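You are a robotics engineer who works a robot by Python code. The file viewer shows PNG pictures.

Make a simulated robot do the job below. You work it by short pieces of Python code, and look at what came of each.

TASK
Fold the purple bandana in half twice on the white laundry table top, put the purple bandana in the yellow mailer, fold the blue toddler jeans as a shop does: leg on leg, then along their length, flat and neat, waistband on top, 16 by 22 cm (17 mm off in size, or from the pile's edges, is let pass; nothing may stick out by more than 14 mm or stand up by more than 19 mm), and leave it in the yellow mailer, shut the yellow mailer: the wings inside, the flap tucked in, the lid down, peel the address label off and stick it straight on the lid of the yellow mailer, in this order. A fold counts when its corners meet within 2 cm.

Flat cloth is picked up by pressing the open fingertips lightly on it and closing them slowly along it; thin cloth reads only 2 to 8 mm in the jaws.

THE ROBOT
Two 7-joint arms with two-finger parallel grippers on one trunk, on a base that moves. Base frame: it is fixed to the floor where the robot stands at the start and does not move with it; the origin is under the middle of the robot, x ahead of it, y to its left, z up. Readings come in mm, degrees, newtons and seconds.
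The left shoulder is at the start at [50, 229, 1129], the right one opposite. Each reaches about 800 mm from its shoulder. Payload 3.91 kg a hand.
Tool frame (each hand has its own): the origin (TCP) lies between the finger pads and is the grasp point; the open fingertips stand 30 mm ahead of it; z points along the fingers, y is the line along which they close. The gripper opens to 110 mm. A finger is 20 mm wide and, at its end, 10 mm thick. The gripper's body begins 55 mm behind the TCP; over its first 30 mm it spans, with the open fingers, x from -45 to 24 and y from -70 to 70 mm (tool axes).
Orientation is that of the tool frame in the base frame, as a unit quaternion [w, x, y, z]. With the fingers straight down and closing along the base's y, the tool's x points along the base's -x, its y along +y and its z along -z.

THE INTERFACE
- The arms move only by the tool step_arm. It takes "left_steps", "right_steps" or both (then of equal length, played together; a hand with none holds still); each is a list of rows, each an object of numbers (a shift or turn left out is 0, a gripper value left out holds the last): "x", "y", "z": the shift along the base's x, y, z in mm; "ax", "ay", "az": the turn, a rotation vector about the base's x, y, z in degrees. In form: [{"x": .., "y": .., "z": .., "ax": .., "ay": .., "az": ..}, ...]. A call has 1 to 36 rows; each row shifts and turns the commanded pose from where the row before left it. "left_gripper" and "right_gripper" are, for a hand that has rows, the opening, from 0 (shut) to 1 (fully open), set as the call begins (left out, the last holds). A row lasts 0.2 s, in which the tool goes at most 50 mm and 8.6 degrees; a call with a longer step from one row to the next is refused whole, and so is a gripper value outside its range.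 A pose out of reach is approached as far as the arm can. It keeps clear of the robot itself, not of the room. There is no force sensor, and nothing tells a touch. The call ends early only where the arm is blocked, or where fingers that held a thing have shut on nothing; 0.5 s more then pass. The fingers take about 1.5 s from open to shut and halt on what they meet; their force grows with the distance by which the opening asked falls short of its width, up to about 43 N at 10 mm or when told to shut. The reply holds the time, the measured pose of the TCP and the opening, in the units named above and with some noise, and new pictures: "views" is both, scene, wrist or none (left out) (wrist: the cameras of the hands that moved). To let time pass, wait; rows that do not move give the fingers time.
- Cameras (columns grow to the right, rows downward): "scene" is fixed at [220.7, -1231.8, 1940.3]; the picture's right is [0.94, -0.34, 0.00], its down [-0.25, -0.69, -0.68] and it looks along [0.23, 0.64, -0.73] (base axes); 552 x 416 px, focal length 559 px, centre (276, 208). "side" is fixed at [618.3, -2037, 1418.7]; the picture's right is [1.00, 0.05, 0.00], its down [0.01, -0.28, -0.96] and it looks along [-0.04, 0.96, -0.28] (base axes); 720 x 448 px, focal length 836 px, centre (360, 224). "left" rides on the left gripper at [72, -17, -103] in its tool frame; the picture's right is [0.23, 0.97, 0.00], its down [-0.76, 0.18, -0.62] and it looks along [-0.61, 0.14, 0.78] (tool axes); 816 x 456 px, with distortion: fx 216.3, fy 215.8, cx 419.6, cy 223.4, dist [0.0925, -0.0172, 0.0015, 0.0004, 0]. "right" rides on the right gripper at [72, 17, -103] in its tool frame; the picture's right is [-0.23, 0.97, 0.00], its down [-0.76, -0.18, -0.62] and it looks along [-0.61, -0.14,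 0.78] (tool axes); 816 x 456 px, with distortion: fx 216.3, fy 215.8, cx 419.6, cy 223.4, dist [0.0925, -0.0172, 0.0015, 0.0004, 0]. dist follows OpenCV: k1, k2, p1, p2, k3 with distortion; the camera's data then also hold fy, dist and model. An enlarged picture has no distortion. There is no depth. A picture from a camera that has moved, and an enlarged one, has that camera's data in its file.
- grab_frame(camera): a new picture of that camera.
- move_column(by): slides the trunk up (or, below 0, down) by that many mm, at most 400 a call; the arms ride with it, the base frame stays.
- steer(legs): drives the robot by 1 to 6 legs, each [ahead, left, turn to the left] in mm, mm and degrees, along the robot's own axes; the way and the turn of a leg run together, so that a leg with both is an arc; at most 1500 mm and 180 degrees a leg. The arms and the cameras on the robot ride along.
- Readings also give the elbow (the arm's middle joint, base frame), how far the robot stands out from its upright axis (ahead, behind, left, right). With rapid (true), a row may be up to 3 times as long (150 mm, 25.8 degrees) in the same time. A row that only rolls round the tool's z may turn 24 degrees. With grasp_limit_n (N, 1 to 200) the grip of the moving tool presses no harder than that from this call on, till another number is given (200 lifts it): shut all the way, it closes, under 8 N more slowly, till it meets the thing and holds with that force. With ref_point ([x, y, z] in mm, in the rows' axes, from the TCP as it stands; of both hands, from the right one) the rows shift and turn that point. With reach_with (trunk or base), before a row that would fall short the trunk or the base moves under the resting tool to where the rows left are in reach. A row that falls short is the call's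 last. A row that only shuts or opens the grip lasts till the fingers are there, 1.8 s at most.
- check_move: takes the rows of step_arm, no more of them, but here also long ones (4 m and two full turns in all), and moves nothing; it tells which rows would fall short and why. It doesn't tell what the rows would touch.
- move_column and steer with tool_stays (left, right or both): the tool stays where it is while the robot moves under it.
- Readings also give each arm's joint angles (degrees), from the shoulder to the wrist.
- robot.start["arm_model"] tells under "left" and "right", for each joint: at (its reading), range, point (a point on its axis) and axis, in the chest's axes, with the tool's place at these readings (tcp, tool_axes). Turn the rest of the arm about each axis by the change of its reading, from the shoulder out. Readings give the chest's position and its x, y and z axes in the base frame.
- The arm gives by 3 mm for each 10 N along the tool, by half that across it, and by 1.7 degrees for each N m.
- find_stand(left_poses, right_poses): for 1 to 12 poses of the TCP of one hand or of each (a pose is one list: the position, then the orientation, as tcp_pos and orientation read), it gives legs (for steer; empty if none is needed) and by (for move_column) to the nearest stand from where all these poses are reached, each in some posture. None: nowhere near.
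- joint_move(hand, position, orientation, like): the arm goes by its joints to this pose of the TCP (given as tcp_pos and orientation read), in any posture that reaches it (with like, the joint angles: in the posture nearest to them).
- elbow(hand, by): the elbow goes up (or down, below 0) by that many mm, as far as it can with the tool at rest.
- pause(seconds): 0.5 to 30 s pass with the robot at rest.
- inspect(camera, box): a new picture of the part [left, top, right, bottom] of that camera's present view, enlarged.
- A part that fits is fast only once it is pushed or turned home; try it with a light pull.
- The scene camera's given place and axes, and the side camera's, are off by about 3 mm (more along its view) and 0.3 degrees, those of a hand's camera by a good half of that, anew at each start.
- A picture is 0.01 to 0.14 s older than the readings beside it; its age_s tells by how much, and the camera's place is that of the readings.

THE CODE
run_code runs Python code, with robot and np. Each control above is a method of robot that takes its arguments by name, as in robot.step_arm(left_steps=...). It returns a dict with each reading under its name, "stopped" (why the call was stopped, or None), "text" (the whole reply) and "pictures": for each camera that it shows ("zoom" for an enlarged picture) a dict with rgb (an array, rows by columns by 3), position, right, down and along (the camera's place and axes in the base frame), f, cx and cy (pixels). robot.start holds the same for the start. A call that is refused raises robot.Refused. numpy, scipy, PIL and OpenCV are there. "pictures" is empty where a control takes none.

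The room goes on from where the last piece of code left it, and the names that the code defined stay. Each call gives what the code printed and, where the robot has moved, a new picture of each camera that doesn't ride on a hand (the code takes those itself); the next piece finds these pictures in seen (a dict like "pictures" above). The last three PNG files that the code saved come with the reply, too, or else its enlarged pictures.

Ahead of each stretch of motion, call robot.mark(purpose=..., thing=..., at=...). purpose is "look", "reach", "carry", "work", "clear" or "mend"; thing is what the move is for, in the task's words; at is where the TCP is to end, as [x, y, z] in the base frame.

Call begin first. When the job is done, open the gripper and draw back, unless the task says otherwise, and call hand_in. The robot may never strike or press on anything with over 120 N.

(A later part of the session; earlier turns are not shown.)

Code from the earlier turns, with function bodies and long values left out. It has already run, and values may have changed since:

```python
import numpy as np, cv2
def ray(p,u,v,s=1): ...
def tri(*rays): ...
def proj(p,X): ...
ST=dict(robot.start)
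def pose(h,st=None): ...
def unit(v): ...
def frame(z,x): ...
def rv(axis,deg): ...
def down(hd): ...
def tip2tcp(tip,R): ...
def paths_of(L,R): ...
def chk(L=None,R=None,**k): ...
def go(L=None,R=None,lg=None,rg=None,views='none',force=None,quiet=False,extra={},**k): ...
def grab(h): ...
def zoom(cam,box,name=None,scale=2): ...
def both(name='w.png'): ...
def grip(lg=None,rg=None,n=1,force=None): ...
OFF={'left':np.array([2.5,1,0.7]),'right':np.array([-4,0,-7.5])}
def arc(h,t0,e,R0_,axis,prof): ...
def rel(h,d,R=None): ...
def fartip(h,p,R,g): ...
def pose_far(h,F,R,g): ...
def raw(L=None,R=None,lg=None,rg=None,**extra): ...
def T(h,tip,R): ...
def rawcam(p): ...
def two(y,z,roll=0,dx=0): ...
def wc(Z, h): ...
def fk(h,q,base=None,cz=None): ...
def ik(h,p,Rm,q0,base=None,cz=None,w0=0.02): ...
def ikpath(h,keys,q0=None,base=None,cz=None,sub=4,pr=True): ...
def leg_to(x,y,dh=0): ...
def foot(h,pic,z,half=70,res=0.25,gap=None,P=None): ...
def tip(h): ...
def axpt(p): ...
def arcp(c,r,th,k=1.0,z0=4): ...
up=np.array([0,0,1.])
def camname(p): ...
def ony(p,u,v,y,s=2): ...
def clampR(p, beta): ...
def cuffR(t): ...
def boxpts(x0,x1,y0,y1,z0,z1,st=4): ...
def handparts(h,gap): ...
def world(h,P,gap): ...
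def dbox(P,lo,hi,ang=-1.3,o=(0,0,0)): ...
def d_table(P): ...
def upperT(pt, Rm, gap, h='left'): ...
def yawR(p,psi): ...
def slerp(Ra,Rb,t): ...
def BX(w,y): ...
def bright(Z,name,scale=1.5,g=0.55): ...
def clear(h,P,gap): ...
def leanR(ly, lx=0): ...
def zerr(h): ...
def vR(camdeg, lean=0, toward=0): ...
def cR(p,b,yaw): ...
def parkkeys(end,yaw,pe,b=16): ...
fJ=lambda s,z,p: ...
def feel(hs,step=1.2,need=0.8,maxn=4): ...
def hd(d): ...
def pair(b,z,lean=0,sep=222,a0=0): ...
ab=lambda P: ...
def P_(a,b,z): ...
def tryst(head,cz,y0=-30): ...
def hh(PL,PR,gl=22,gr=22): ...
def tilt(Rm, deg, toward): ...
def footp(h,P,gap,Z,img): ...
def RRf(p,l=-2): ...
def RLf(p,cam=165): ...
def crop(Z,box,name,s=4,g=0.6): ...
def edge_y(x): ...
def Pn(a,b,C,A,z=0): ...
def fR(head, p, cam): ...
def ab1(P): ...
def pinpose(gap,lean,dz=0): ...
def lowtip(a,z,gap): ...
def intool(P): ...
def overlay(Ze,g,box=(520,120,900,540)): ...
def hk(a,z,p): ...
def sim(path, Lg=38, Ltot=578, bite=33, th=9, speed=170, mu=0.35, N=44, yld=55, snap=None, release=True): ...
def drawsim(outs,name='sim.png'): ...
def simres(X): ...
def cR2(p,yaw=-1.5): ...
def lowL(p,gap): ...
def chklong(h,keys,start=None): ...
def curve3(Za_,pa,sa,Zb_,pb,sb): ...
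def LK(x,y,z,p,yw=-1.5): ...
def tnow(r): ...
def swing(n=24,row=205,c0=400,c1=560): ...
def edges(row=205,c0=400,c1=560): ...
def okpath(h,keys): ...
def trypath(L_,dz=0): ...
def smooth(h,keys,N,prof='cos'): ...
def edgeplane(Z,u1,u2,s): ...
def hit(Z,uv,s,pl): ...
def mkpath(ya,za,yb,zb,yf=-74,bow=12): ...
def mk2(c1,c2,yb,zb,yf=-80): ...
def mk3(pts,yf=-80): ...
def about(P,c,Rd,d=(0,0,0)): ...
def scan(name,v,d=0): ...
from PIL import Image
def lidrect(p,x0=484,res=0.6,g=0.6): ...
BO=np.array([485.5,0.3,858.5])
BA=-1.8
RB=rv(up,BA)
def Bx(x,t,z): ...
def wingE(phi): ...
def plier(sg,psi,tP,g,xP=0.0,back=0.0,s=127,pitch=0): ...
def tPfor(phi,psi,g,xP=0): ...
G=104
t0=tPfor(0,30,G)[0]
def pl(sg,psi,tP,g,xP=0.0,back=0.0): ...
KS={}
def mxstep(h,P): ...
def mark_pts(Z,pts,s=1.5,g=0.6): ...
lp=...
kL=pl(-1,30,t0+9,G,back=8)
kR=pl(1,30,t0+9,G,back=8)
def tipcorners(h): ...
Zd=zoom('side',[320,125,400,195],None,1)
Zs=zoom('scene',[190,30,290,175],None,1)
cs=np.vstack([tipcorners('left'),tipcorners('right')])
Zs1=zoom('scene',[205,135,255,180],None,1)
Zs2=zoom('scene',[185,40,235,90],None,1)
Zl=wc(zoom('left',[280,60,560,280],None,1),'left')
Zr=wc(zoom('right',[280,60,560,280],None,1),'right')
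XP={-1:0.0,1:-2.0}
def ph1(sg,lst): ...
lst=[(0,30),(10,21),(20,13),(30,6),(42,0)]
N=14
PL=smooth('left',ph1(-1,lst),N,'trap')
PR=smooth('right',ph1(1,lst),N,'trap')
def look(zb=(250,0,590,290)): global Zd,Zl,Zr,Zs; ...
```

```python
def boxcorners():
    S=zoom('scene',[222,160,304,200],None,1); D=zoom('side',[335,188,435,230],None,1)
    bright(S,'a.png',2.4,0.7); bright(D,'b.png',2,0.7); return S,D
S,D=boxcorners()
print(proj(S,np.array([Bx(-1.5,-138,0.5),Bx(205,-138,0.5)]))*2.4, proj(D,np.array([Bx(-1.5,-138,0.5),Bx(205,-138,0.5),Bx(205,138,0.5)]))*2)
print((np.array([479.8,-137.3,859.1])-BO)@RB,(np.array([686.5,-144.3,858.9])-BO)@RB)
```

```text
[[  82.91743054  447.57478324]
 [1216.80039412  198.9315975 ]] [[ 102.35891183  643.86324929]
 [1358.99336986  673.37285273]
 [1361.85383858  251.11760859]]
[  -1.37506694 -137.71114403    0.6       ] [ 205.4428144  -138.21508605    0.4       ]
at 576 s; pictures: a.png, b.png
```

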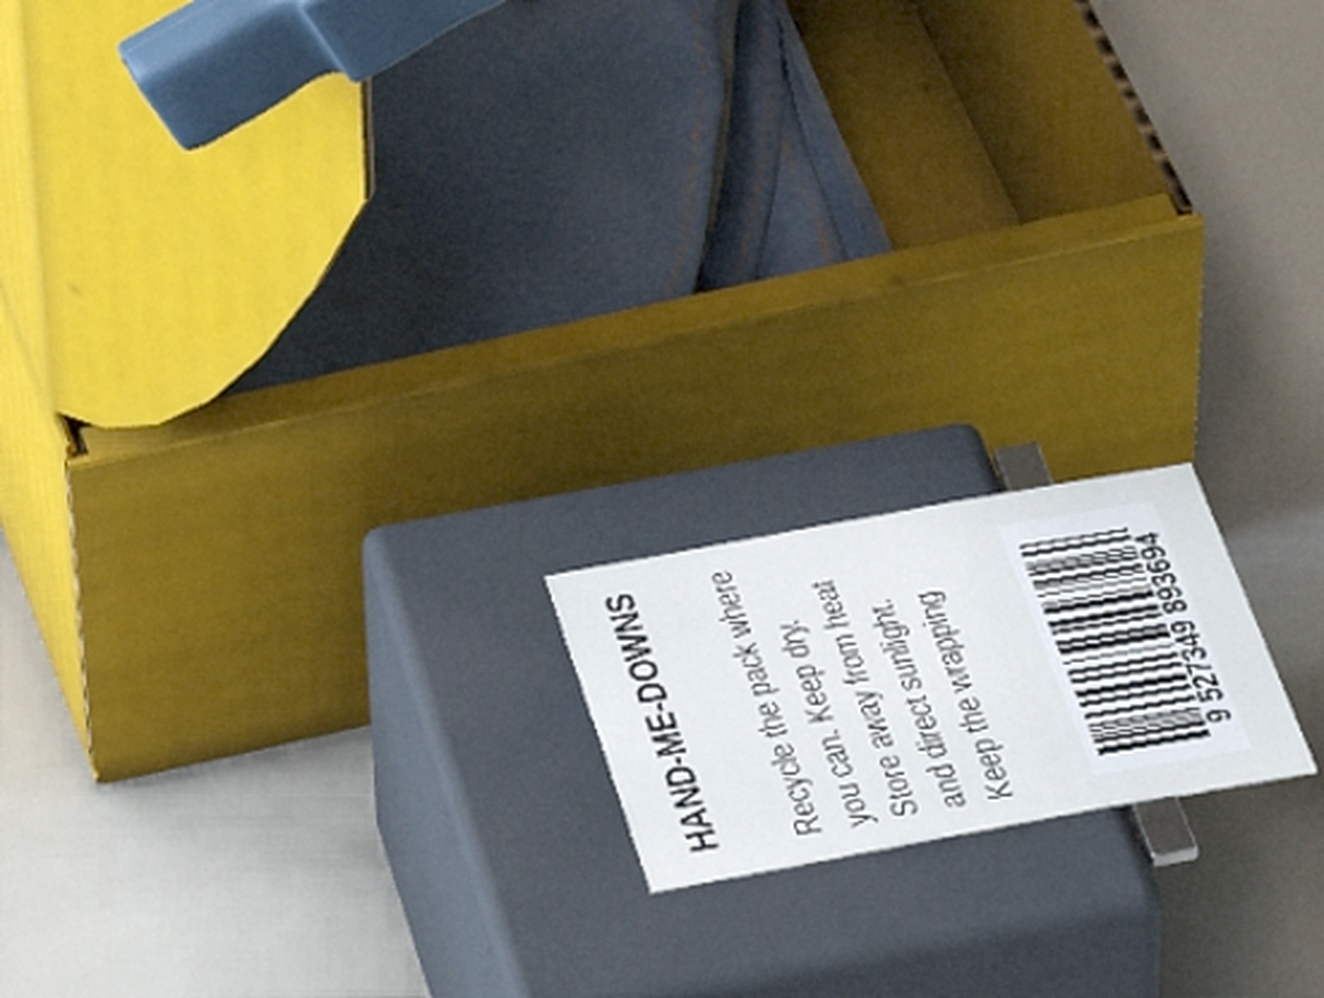

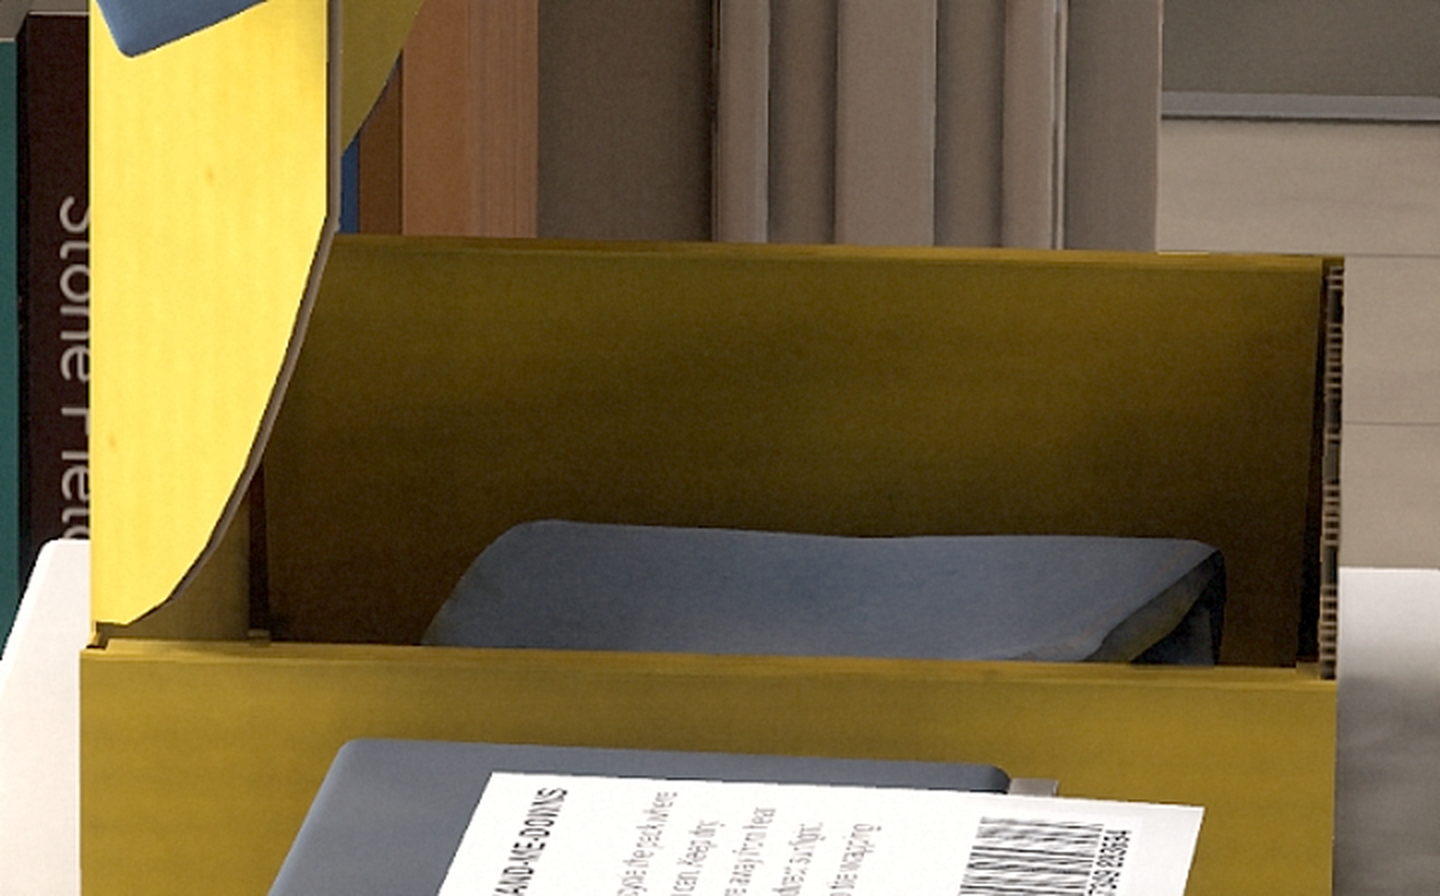

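```python
print(tri(ray(S,68,461,2.4),ray(D,80,650,2)),tri(ray(S,1203,215,2.4),ray(D,1337,681,2)))
BO=np.array([482.0,-0.7,858.5])
XP={-1:3.0,1:1.5}
def ph2(sg,g,xP,tP=75): return pl(sg,0,tP,g,xP=XP[sg]+xP)
def closeto(g0,g1,x0,x1,tP0=75,tP1=75):
    n=max(2,int(np.ceil(abs(g0-g1)/73/0.2))); out={}
    for sg in (-1,1):
        out[sg]=[ph2(sg,g0+(g1-g0)*(i+1)/n,x0+(x1-x0)*((i+1)/n)**2,tP0+(tP1-tP0)*(i+1)/n) for i in range(n)]
    return raw(L=out[-1],R=out[1],lg=g1,rg=g1)
r=closeto(104,34,0,3)
look()
```

```text
(array([ 476.3, -139.5,  858.5]), [0.2, 0.2]) (array([ 682.5, -146.6,  858.4]), [0.0, 0.0])
left [519.7 -94.8 990.2] err [-0.4 -2.5  0.2] [-0.3 -0.2  0.7] gap 35.0 elb [862.0, -334.9, 1140.9] q [87.5, -9.9, -108.4, 47.1, -149.9, 54.7, 91.0]
right [523.5  93.9 997. ] err [ 1.2  2.1 -1.3] [ 0.1  0.2 -0.7] gap 34.3 elb [967.1, 186.9, 989.0] q [48.5, 29.1, -35.0, 80.3, -164.7, 49.8, 32.9]
t 577.7 base [1217.4, -193.2, 177.6] chest [1219.8, -193.0, 1160.1] out [740.0, 300.0, 300.0, 440.0] stopped None
at 578 s; pictures: scene, side, c.png, a.png, b.png
```

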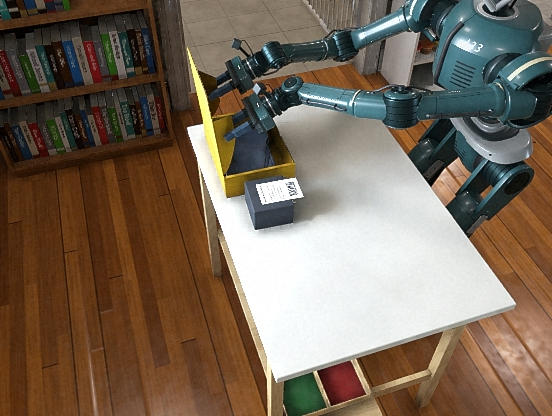

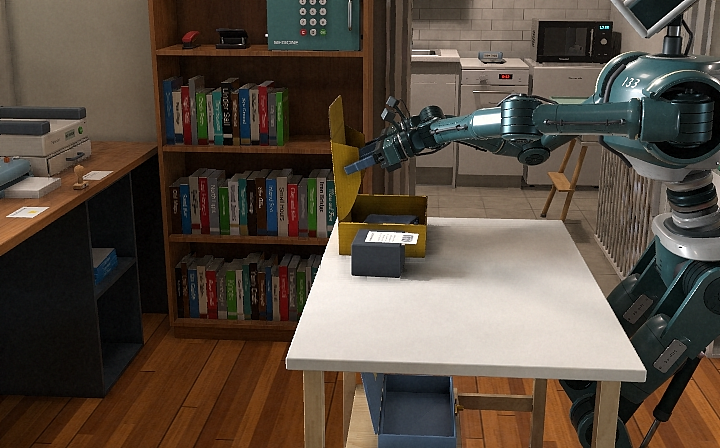

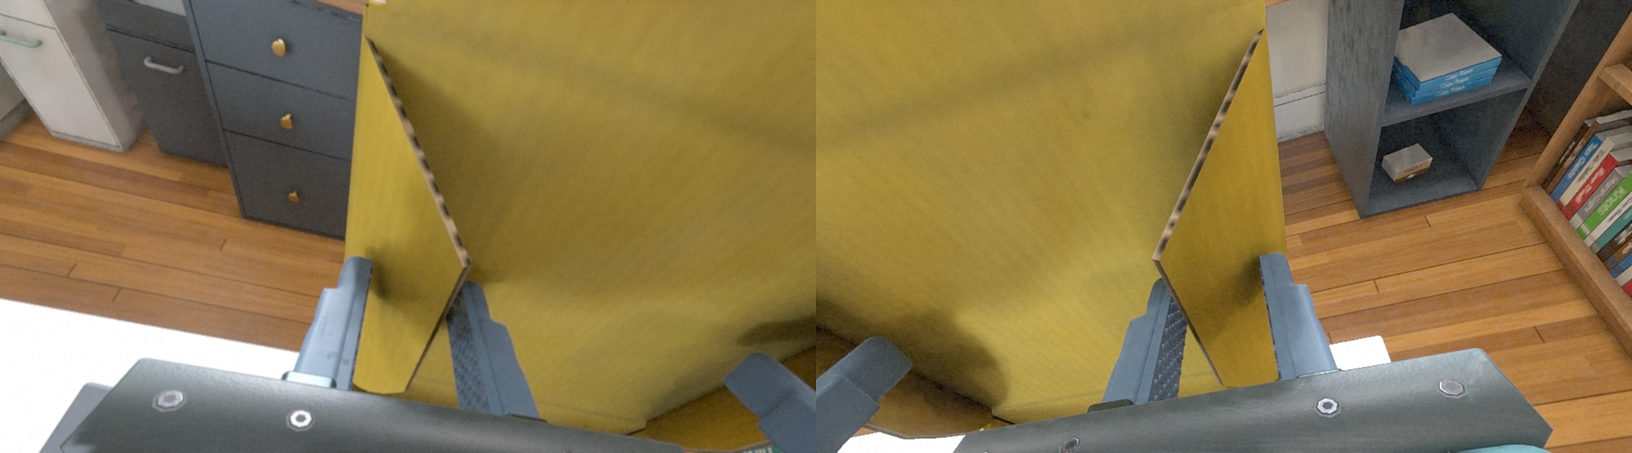

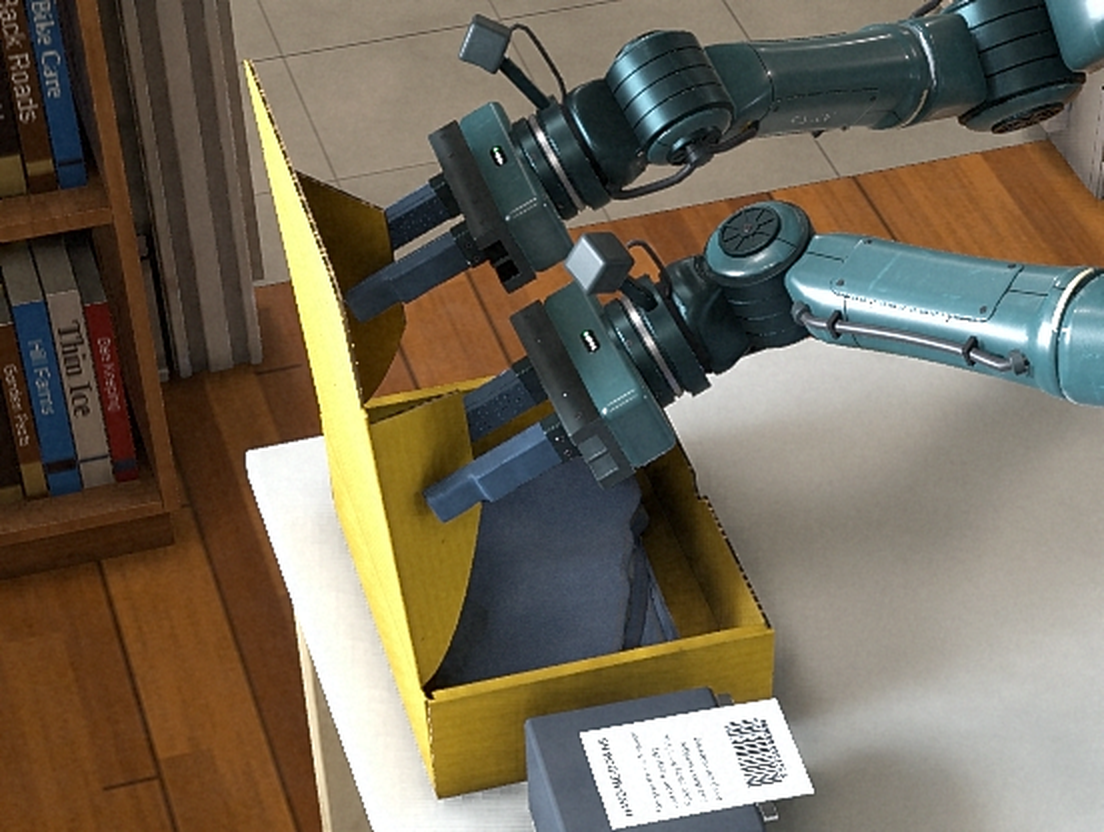

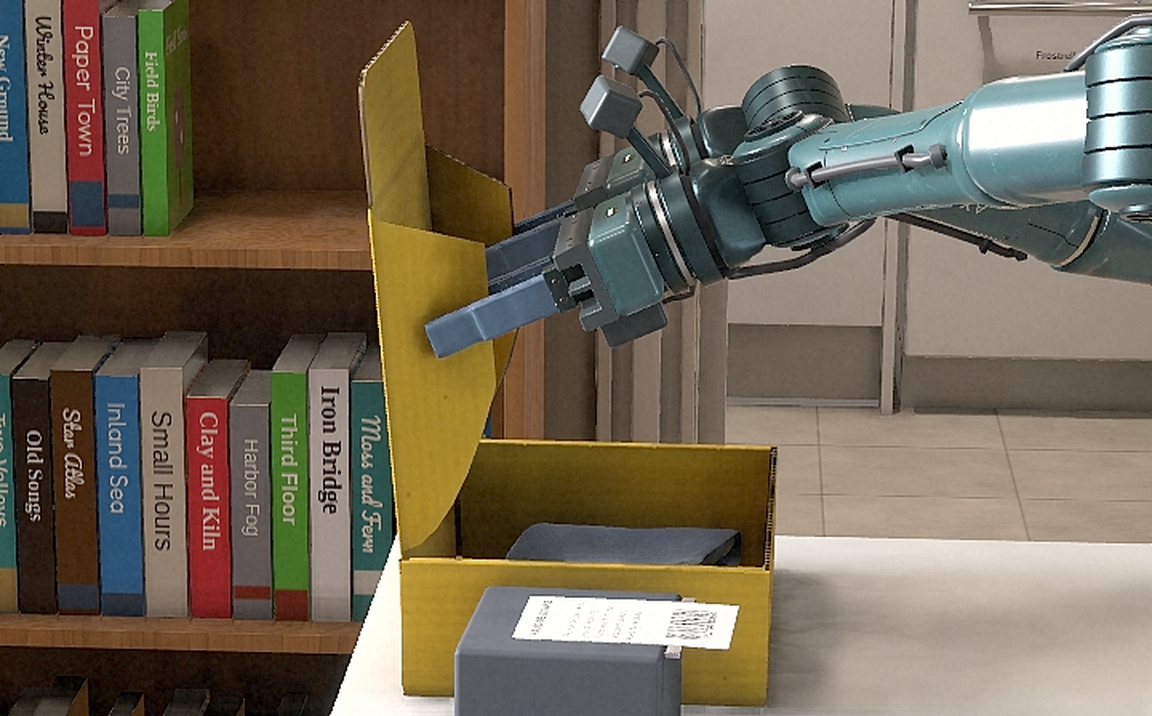

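```python
def loc(P): return (np.asarray(P)-BO)@RB
a=tri(ray(Zs,466,398,2),ray(Zd,486,243,1.6)); b=tri(ray(Zs,386,210,2),ray(Zd,510,188,1.6)); c=tri(ray(Zs,370,422,2),ray(Zd,375,222,1.6))
print(loc(a[0]),a[1],loc(b[0]),b[1],loc(c[0]),c[1])
r=closeto(34,84,3,3)
look()
```

```text
[ 37.50525513 -98.27042199 173.8       ] [0.7, 0.7] [ 38.04141324  85.23696897 171.9       ] [0.5, 0.5] [ -20.71805587 -123.91191291  190.2       ] [0.5, 0.5]
left [ 519.5 -116.7  990.9] err [0.2 0.6 0.9] [-0.2 -0.1  0. ] gap 84.0 elb [854.9, -363.0, 1145.9] q [88.6, -4.8, -108.5, 53.9, -151.3, 55.0, 92.4]
right [523.8 115.5 997.9] err [ 0.7 -1.3 -0.4] [-0.   0.2 -0.1] gap 84.7 elb [973.1, 199.0, 993.0] q [48.5, 31.6, -34.3, 79.5, -160.6, 47.6, 30.0]
t 578.8 base [1217.4, -193.2, 177.6] chest [1219.8, -193.0, 1160.1] out [740.0, 300.0, 300.0, 450.0] stopped None
at 579 s; pictures: scene, side, c.png, a.png, b.png
```

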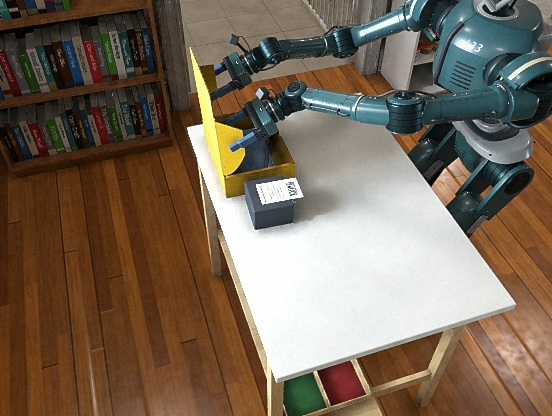

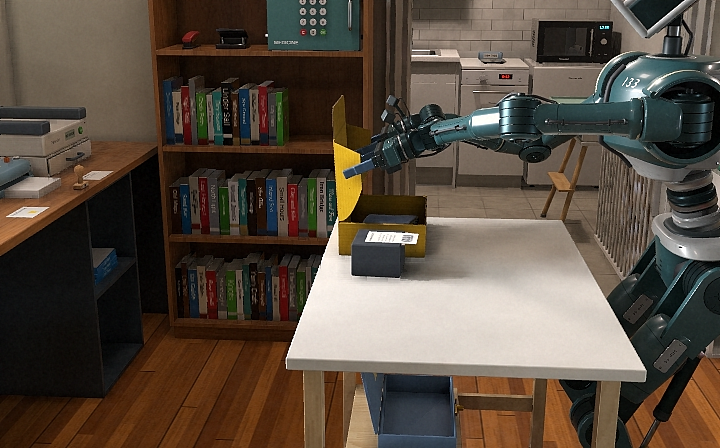

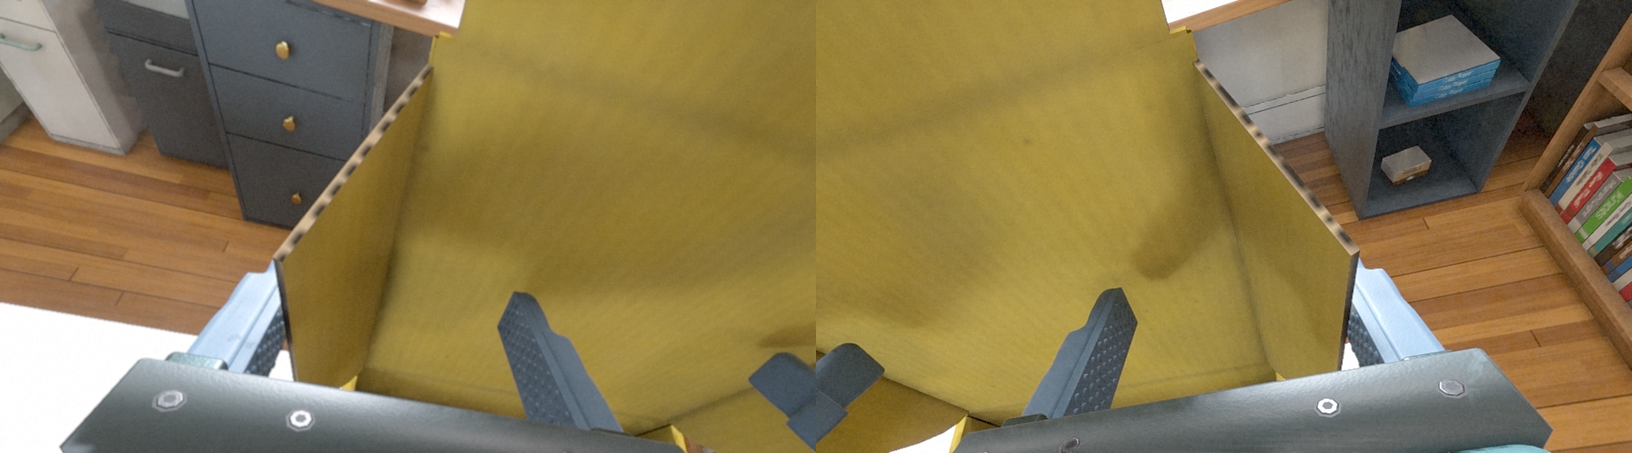

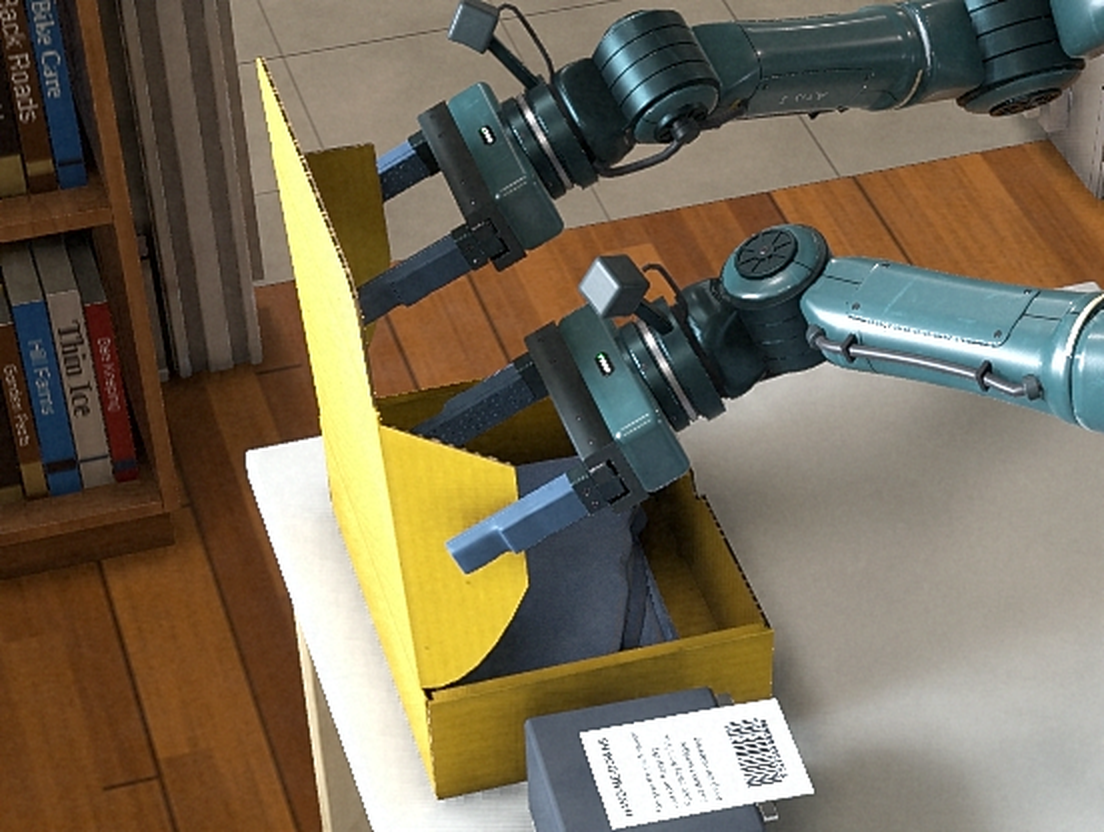

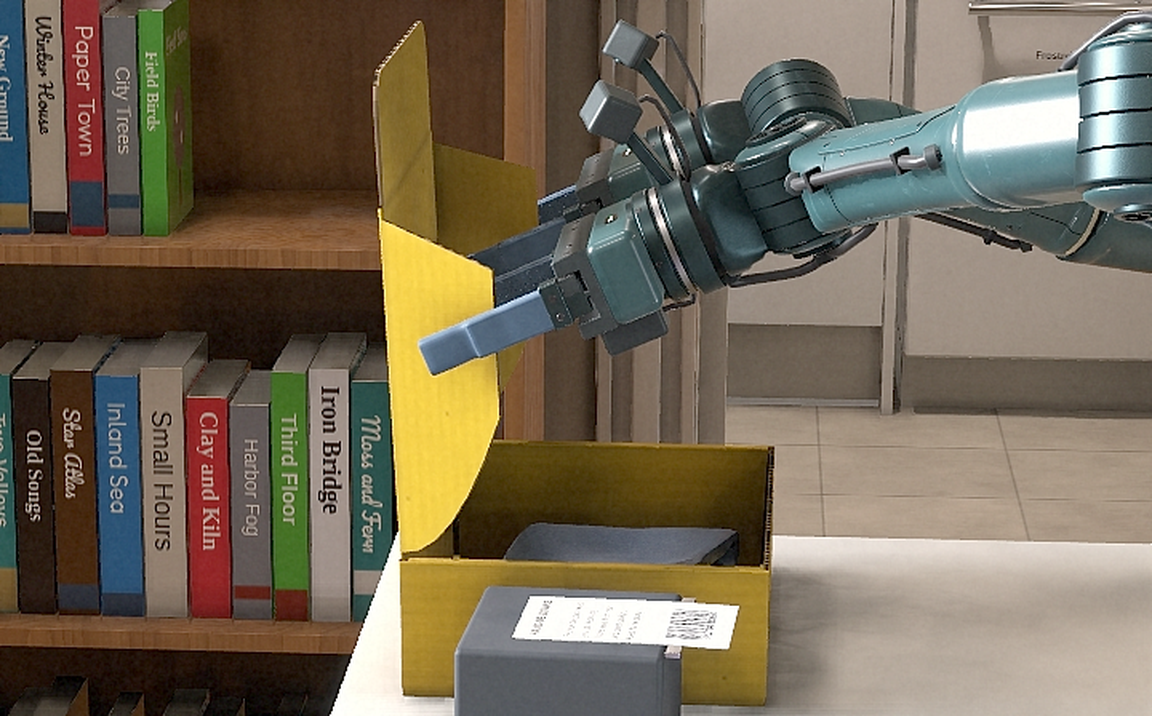

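```python
S=zoom('scene',[205,112,304,200],None,1); D=zoom('side',[318,135,438,230],None,1)
bright(S,'a.png',2.4,0.8); bright(D,'b.png',2,0.7)
```

```text
at 579 s; pictures: a.png, b.png
```

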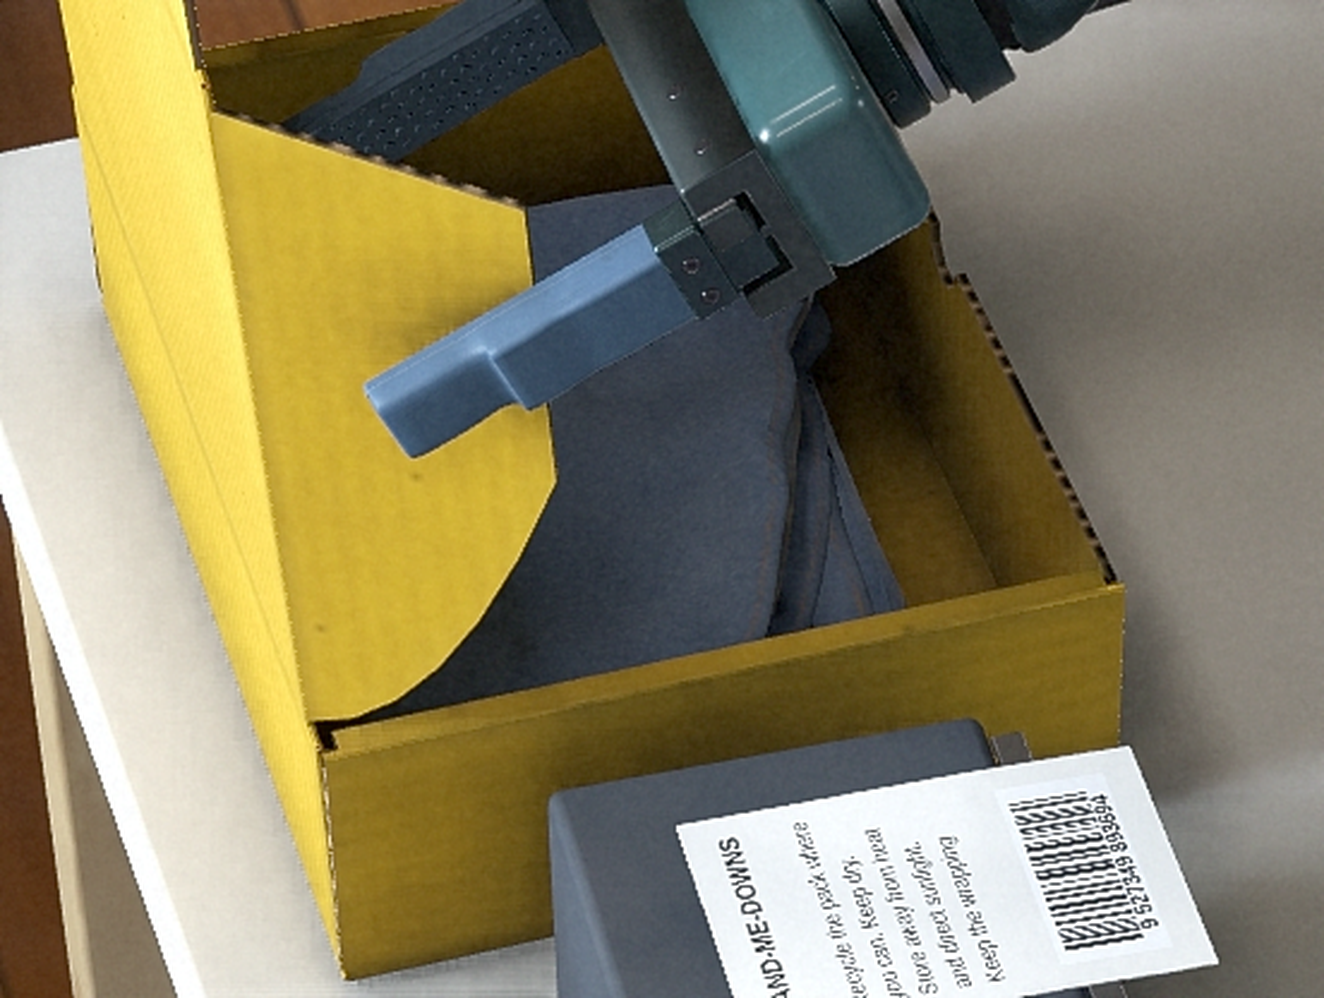

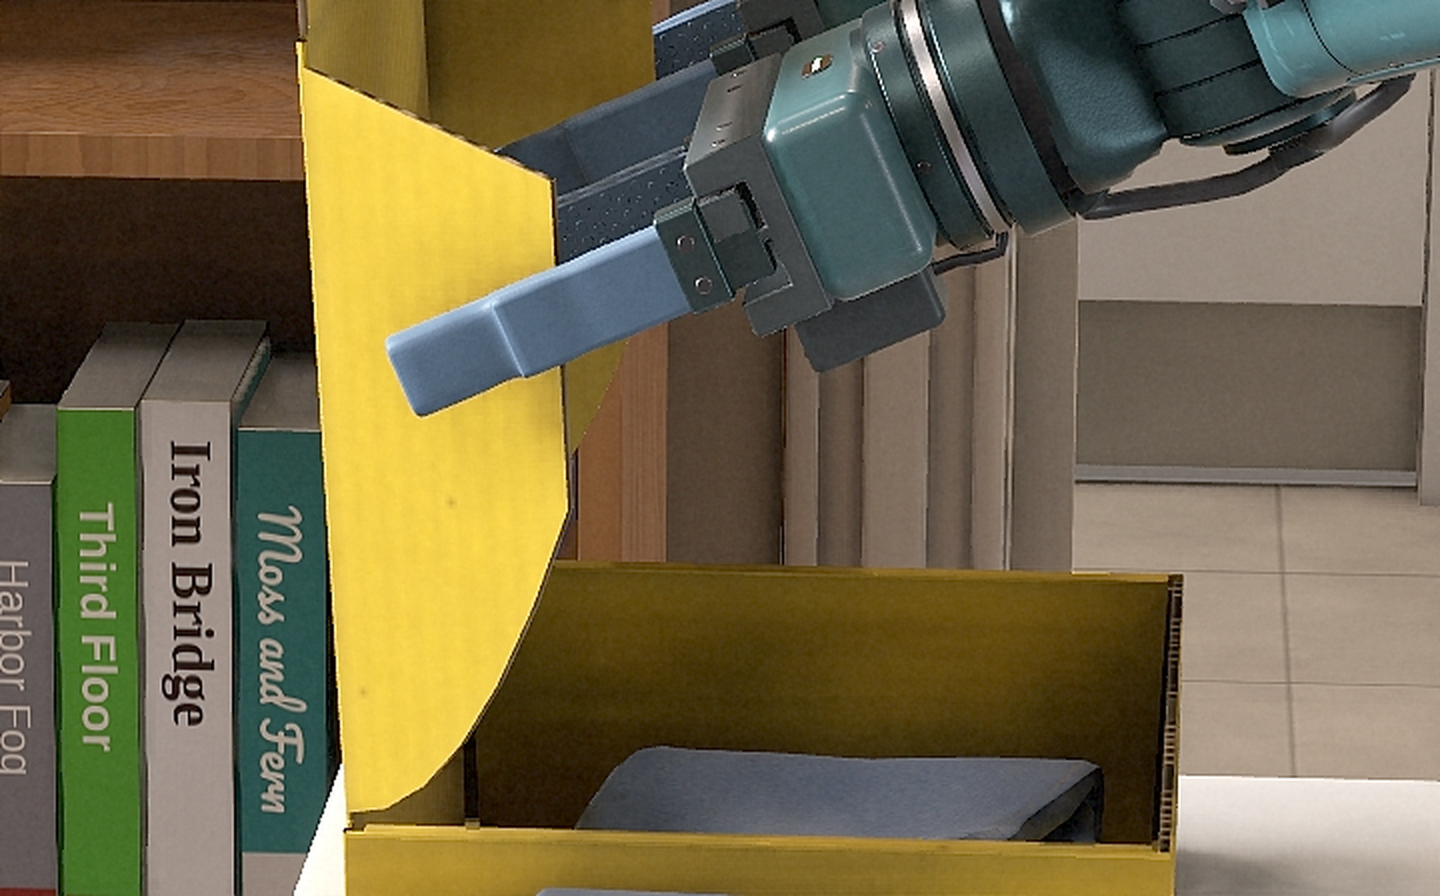

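```python
def setbox(cb,cf):
    global BO,BA,RB
    d=cf-cb; BA=np.degrees(np.arctan2(d[1],d[0]))+0.14; RB=rv(up,BA); BO=(cb+cf)/2-RB@np.array([102.0,-138,0]); BO[2]=858.5; print('BO',BO.round(1),'BA',round(BA,2),'len',np.linalg.norm(d).round(1))
cb=tri(ray(S,323,754,2.4),ray(D,344,832,2)); cf=tri(ray(S,1125,585,2.4),ray(D,1176,853,2)); print(cb,cf)
setbox(cb[0],cf[0])
for a,b in [((527,209),(552,180)),((555,482),(568,510)),((213,112),(304,66)),((308,719),(347,813)),((372,711),(386,807)),((438,667),(465,743))]:
    p=tri(ray(S,*a,2.4),ray(D,*b,2)); print(loc(p[0]).round(1),p[1])
print('front +y corner x',loc(hit(D,(1183,575),2,(Bx(0,138,0),RB[:,1]))).round(1))
A_=loc(tri(ray(S,213,112,2.4),ray(D,304,66,2))[0]); B_=loc(tri(ray(S,308,719,2.4),ray(D,347,813,2))[0]); C_=loc(tri(ray(S,527,209,2.4),ray(D,552,180,2))[0])
es=unit(A_-B_); ed=unit((C_-B_)-((C_-B_)@es)*es); nn=np.cross(es,ed)
prof=[]
for uv in [(347,813),(386,807),(425,785),(465,743),(500,683),(535,602),(568,510),(552,180),(304,66)]:
    q=loc(hit(D,uv,2,(BO+RB@B_,RB@nn)))-B_; prof.append((q@ed,q@es+B_[2]))
prof=np.array(prof); print(prof.round(1).tolist())
for al in (70,60,50,45,40,30): a=np.radians(al); print(al,(prof[:,0]*np.cos(a)-prof[:,1]*np.sin(a)).round(1)[:8])
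```

```text
(array([ 470.9, -141.4,  858.7]), [0.4, 0.4]) (array([ 678.3, -149.4,  858.2]), [0.6, 0.6])
BO [477.6  -3.8 858.5] BA -2.07 len 207.6
[  51.9 -155.9  171.5] [0.2, 0.2]
[  55.6 -155.8   89. ] [0.1, 0.1]
[ -11.7 -128.1  193.1] [0.1, 0.1]
[  -2.5 -126.3    1.7] [0.3, 0.3]
[  10.2 -134.9    7. ] [2.2, 2.2]
[  28.3 -141.3   24.7] [0.6, 0.6]
front +y corner x [205.5 138.3  -0.5]
[[-0.5, 1.5], [11.7, 4.0], [23.2, 11.6], [35.3, 23.1], [46.2, 39.7], [57.4, 62.3], [68.7, 85.9], [68.4, 168.9], [-0.4, 193.7]]
70 [  -1.6    0.2   -3.    -9.7  -21.5  -38.9  -57.2 -135.4]
60 [  -1.6    2.4    1.6   -2.4  -11.3  -25.2  -40.  -112.1]
50 [ -1.5   4.4   6.    5.   -0.7 -10.8 -21.6 -85.5]
45 [ -1.4   5.4   8.2   8.6   4.6  -3.4 -12.2 -71.1]
40 [ -1.4   6.4  10.3  12.2   9.9   4.   -2.6 -56.2]
30 [ -1.2   8.1  14.3  19.   20.2  18.6  16.5 -25.2]
at 579 s; pictures: none, as the robot has not moved
```

```python
def lidpt(al,s,d): a=np.radians(al); return np.array([s*np.cos(a)+d*np.sin(a), s*np.sin(a)-d*np.cos(a)])
def wingpose(sg,al,pitch,s=140,d=48,t=124,psi=-2):
    x,z=lidpt(al,s,d); p=np.radians(psi); u=RB@np.array([-np.cos(p),-sg*np.sin(p),0]); zt=np.cos(np.radians(pitch))*u-np.sin(np.radians(pitch))*up
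    return T('right' if sg>0 else 'left',Bx(x,sg*t,z)+22*zt+np.array([-1.5 if sg>0 else 0,0,0]),frame(zt,up))
for pt0,pt1 in ((28,28),(34,30)):
  for sg,h in ((-1,'left'),(1,'right')):
    ks=[wingpose(sg,al,pt0+(pt1-pt0)*(94-al)/54,psi=0) for al in (94,80,66,53,40)]
    print(pt0,h,okpath(h,ks)[:300]); ikpath(h,[ks[0],ks[2],ks[-1]])
```

```text
28 left every row is in reach
left [ 522. -128. 1005.] q [  94.   -3. -113.   58. -141.   54.   91.] err 0.0 0.0 elb [ 851. -374. 1176.]
left [ 584. -130.  970.] q [  95.    1. -116.   76. -147.   63.  105.] err 0.0 0.0 elb [ 849. -395. 1178.]
left [ 622. -131.  915.] q [  91.    0. -121.   81. -153.   68.  114.] err 0.0 0.0 elb [ 849. -391. 1154.]
28 right right hand would fall short: row 5 (row 5: joint 5 at its end (1 is at the shoulder); short by 17.0 mm and 0.0 degrees; another posture of the arm reaches the last pose; with reach_with the robot looks for a place from which the rows are in reach)
right [ 527.  120. 1013.] q [  67.   43.  -64.   80. -148.   46.   47.] err 0.0 0.0 elb [ 964.  247. 1075.]
right [590. 118. 978.] q [  63.   53.  -71.   97. -157.   47.   62.] err 0.0 0.0 elb [1005.  283. 1076.]
right [627. 117. 923.] q [  30.   45.  -34.  101. -161.   50.   40.] err 2.2 2.6 elb [1057.  253.  971.]
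34 left every row is in reach
left [ 521. -128. 1005.] q [  94.   -3. -108.   55. -133.   55.   81.] err 0.0 0.0 elb [ 851. -372. 1174.]
left [ 584. -130.  970.] q [  94.    2. -114.   75. -143.   63.   99.] err 0.0 0.0 elb [ 848. -398. 1176.]
left [ 622. -131.  915.] q [  91.    1. -120.   81. -151.   67.  111.] err 0.0 0.0 elb [ 848. -394. 1154.]
34 right every row is in reach
right [ 527.  120. 1014.] q [  72.   43.  -68.   78. -139.   50.   43.] err 0.0 0.0 elb [ 955.  244. 1093.]
right [590. 118. 979.] q [  71.   54.  -78.   95. -150.   48.   61.] err 0.0 0.0 elb [ 997.  283. 1098.]
right [627. 117. 923.] q [  39.   50.  -47.  101. -161.   50.   51.] err 1.1 1.3 elb [1044.  273. 1007.]
at 579 s; pictures: scene, side
```

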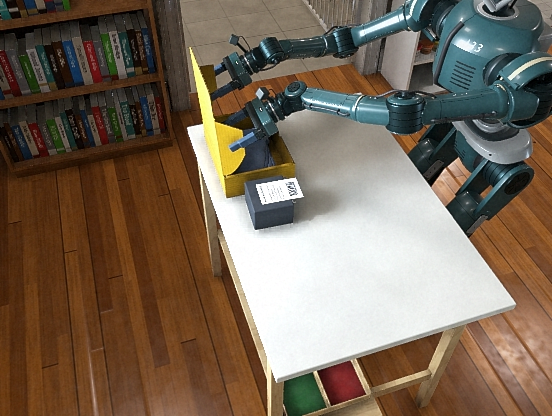

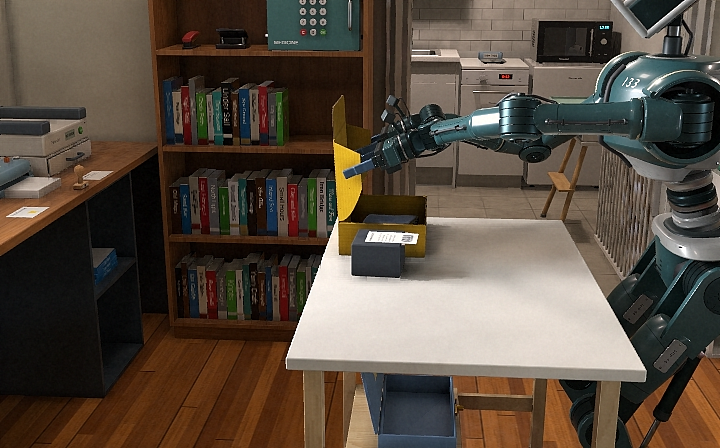

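```python
def wingpose(sg,al,pitch,s=140,d=48,phi=93):
    a=np.radians(al); f=np.radians(phi)
    es=np.array([np.cos(a),0,np.sin(a)]); en=np.array([np.sin(a),0,-np.cos(a)]); ed=np.sin(f)*en+np.cos(f)*np.array([0,sg,0]); n=np.cross(es,ed)
    P=np.array([0,sg*126.,0])+s*es+d*ed
    z=np.array([-np.cos(np.radians(pitch)),0,-np.sin(np.radians(pitch))]); z=unit(z-(z@n)*n); x=np.cross(n,z); x*=np.sign(x[2])
    return T('right' if sg>0 else 'left',BO+RB@(P+22*z)+np.array([-1.5 if sg>0 else 0,0,0]),frame(RB@z,RB@x))
ARC={}
for sg,h in ((-1,'left'),(1,'right')):
    ARC[h]=[wingpose(sg,al,36-5*(94-al)/52) for al in (94,84,73,62,52,42)]
    print(h,okpath(h,ARC[h])[:300])
robot.mark(purpose='reach', thing='wings of the yellow mailer', at=[float(v) for v in np.round(ARC['right'][0][0])])
PL=smooth('left',[ARC['left'][0]],5,'cos'); PR=smooth('right',[ARC['right'][0]],5,'cos')
print(mxstep('left',PL),mxstep('right',PR))
r=raw(L=PL,R=PR,lg=22,rg=22)
look()
```

```text
left every row is in reach
right every row is in reach
(np.float64(7.1), np.float64(4.8)) (np.float64(6.2), np.float64(4.8))
left [ 521.8 -126.7 1005.7] err [0.6 0.3 0.2] [-0.2  0.1 -0. ] gap 21.8 elb [855.9, -359.9, 1160.9] q [91.0, -5.1, -102.6, 50.0, -134.2, 58.7, 77.2]
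right [ 527.   118.3 1013.6] err [ 0.4 -1.  -0.2] [ 0.2 -0.1 -0.2] gap 22.4 elb [948.0, 192.0, 1022.0] q [56.4, 29.9, -35.7, 76.1, -153.7, 64.0, 27.2]
t 580.3 base [1217.4, -193.2, 177.6] chest [1219.7, -193.0, 1160.1] out [740.0, 300.0, 300.0, 440.0] stopped None
at 580 s; pictures: scene, side, c.png, a.png, b.png
```

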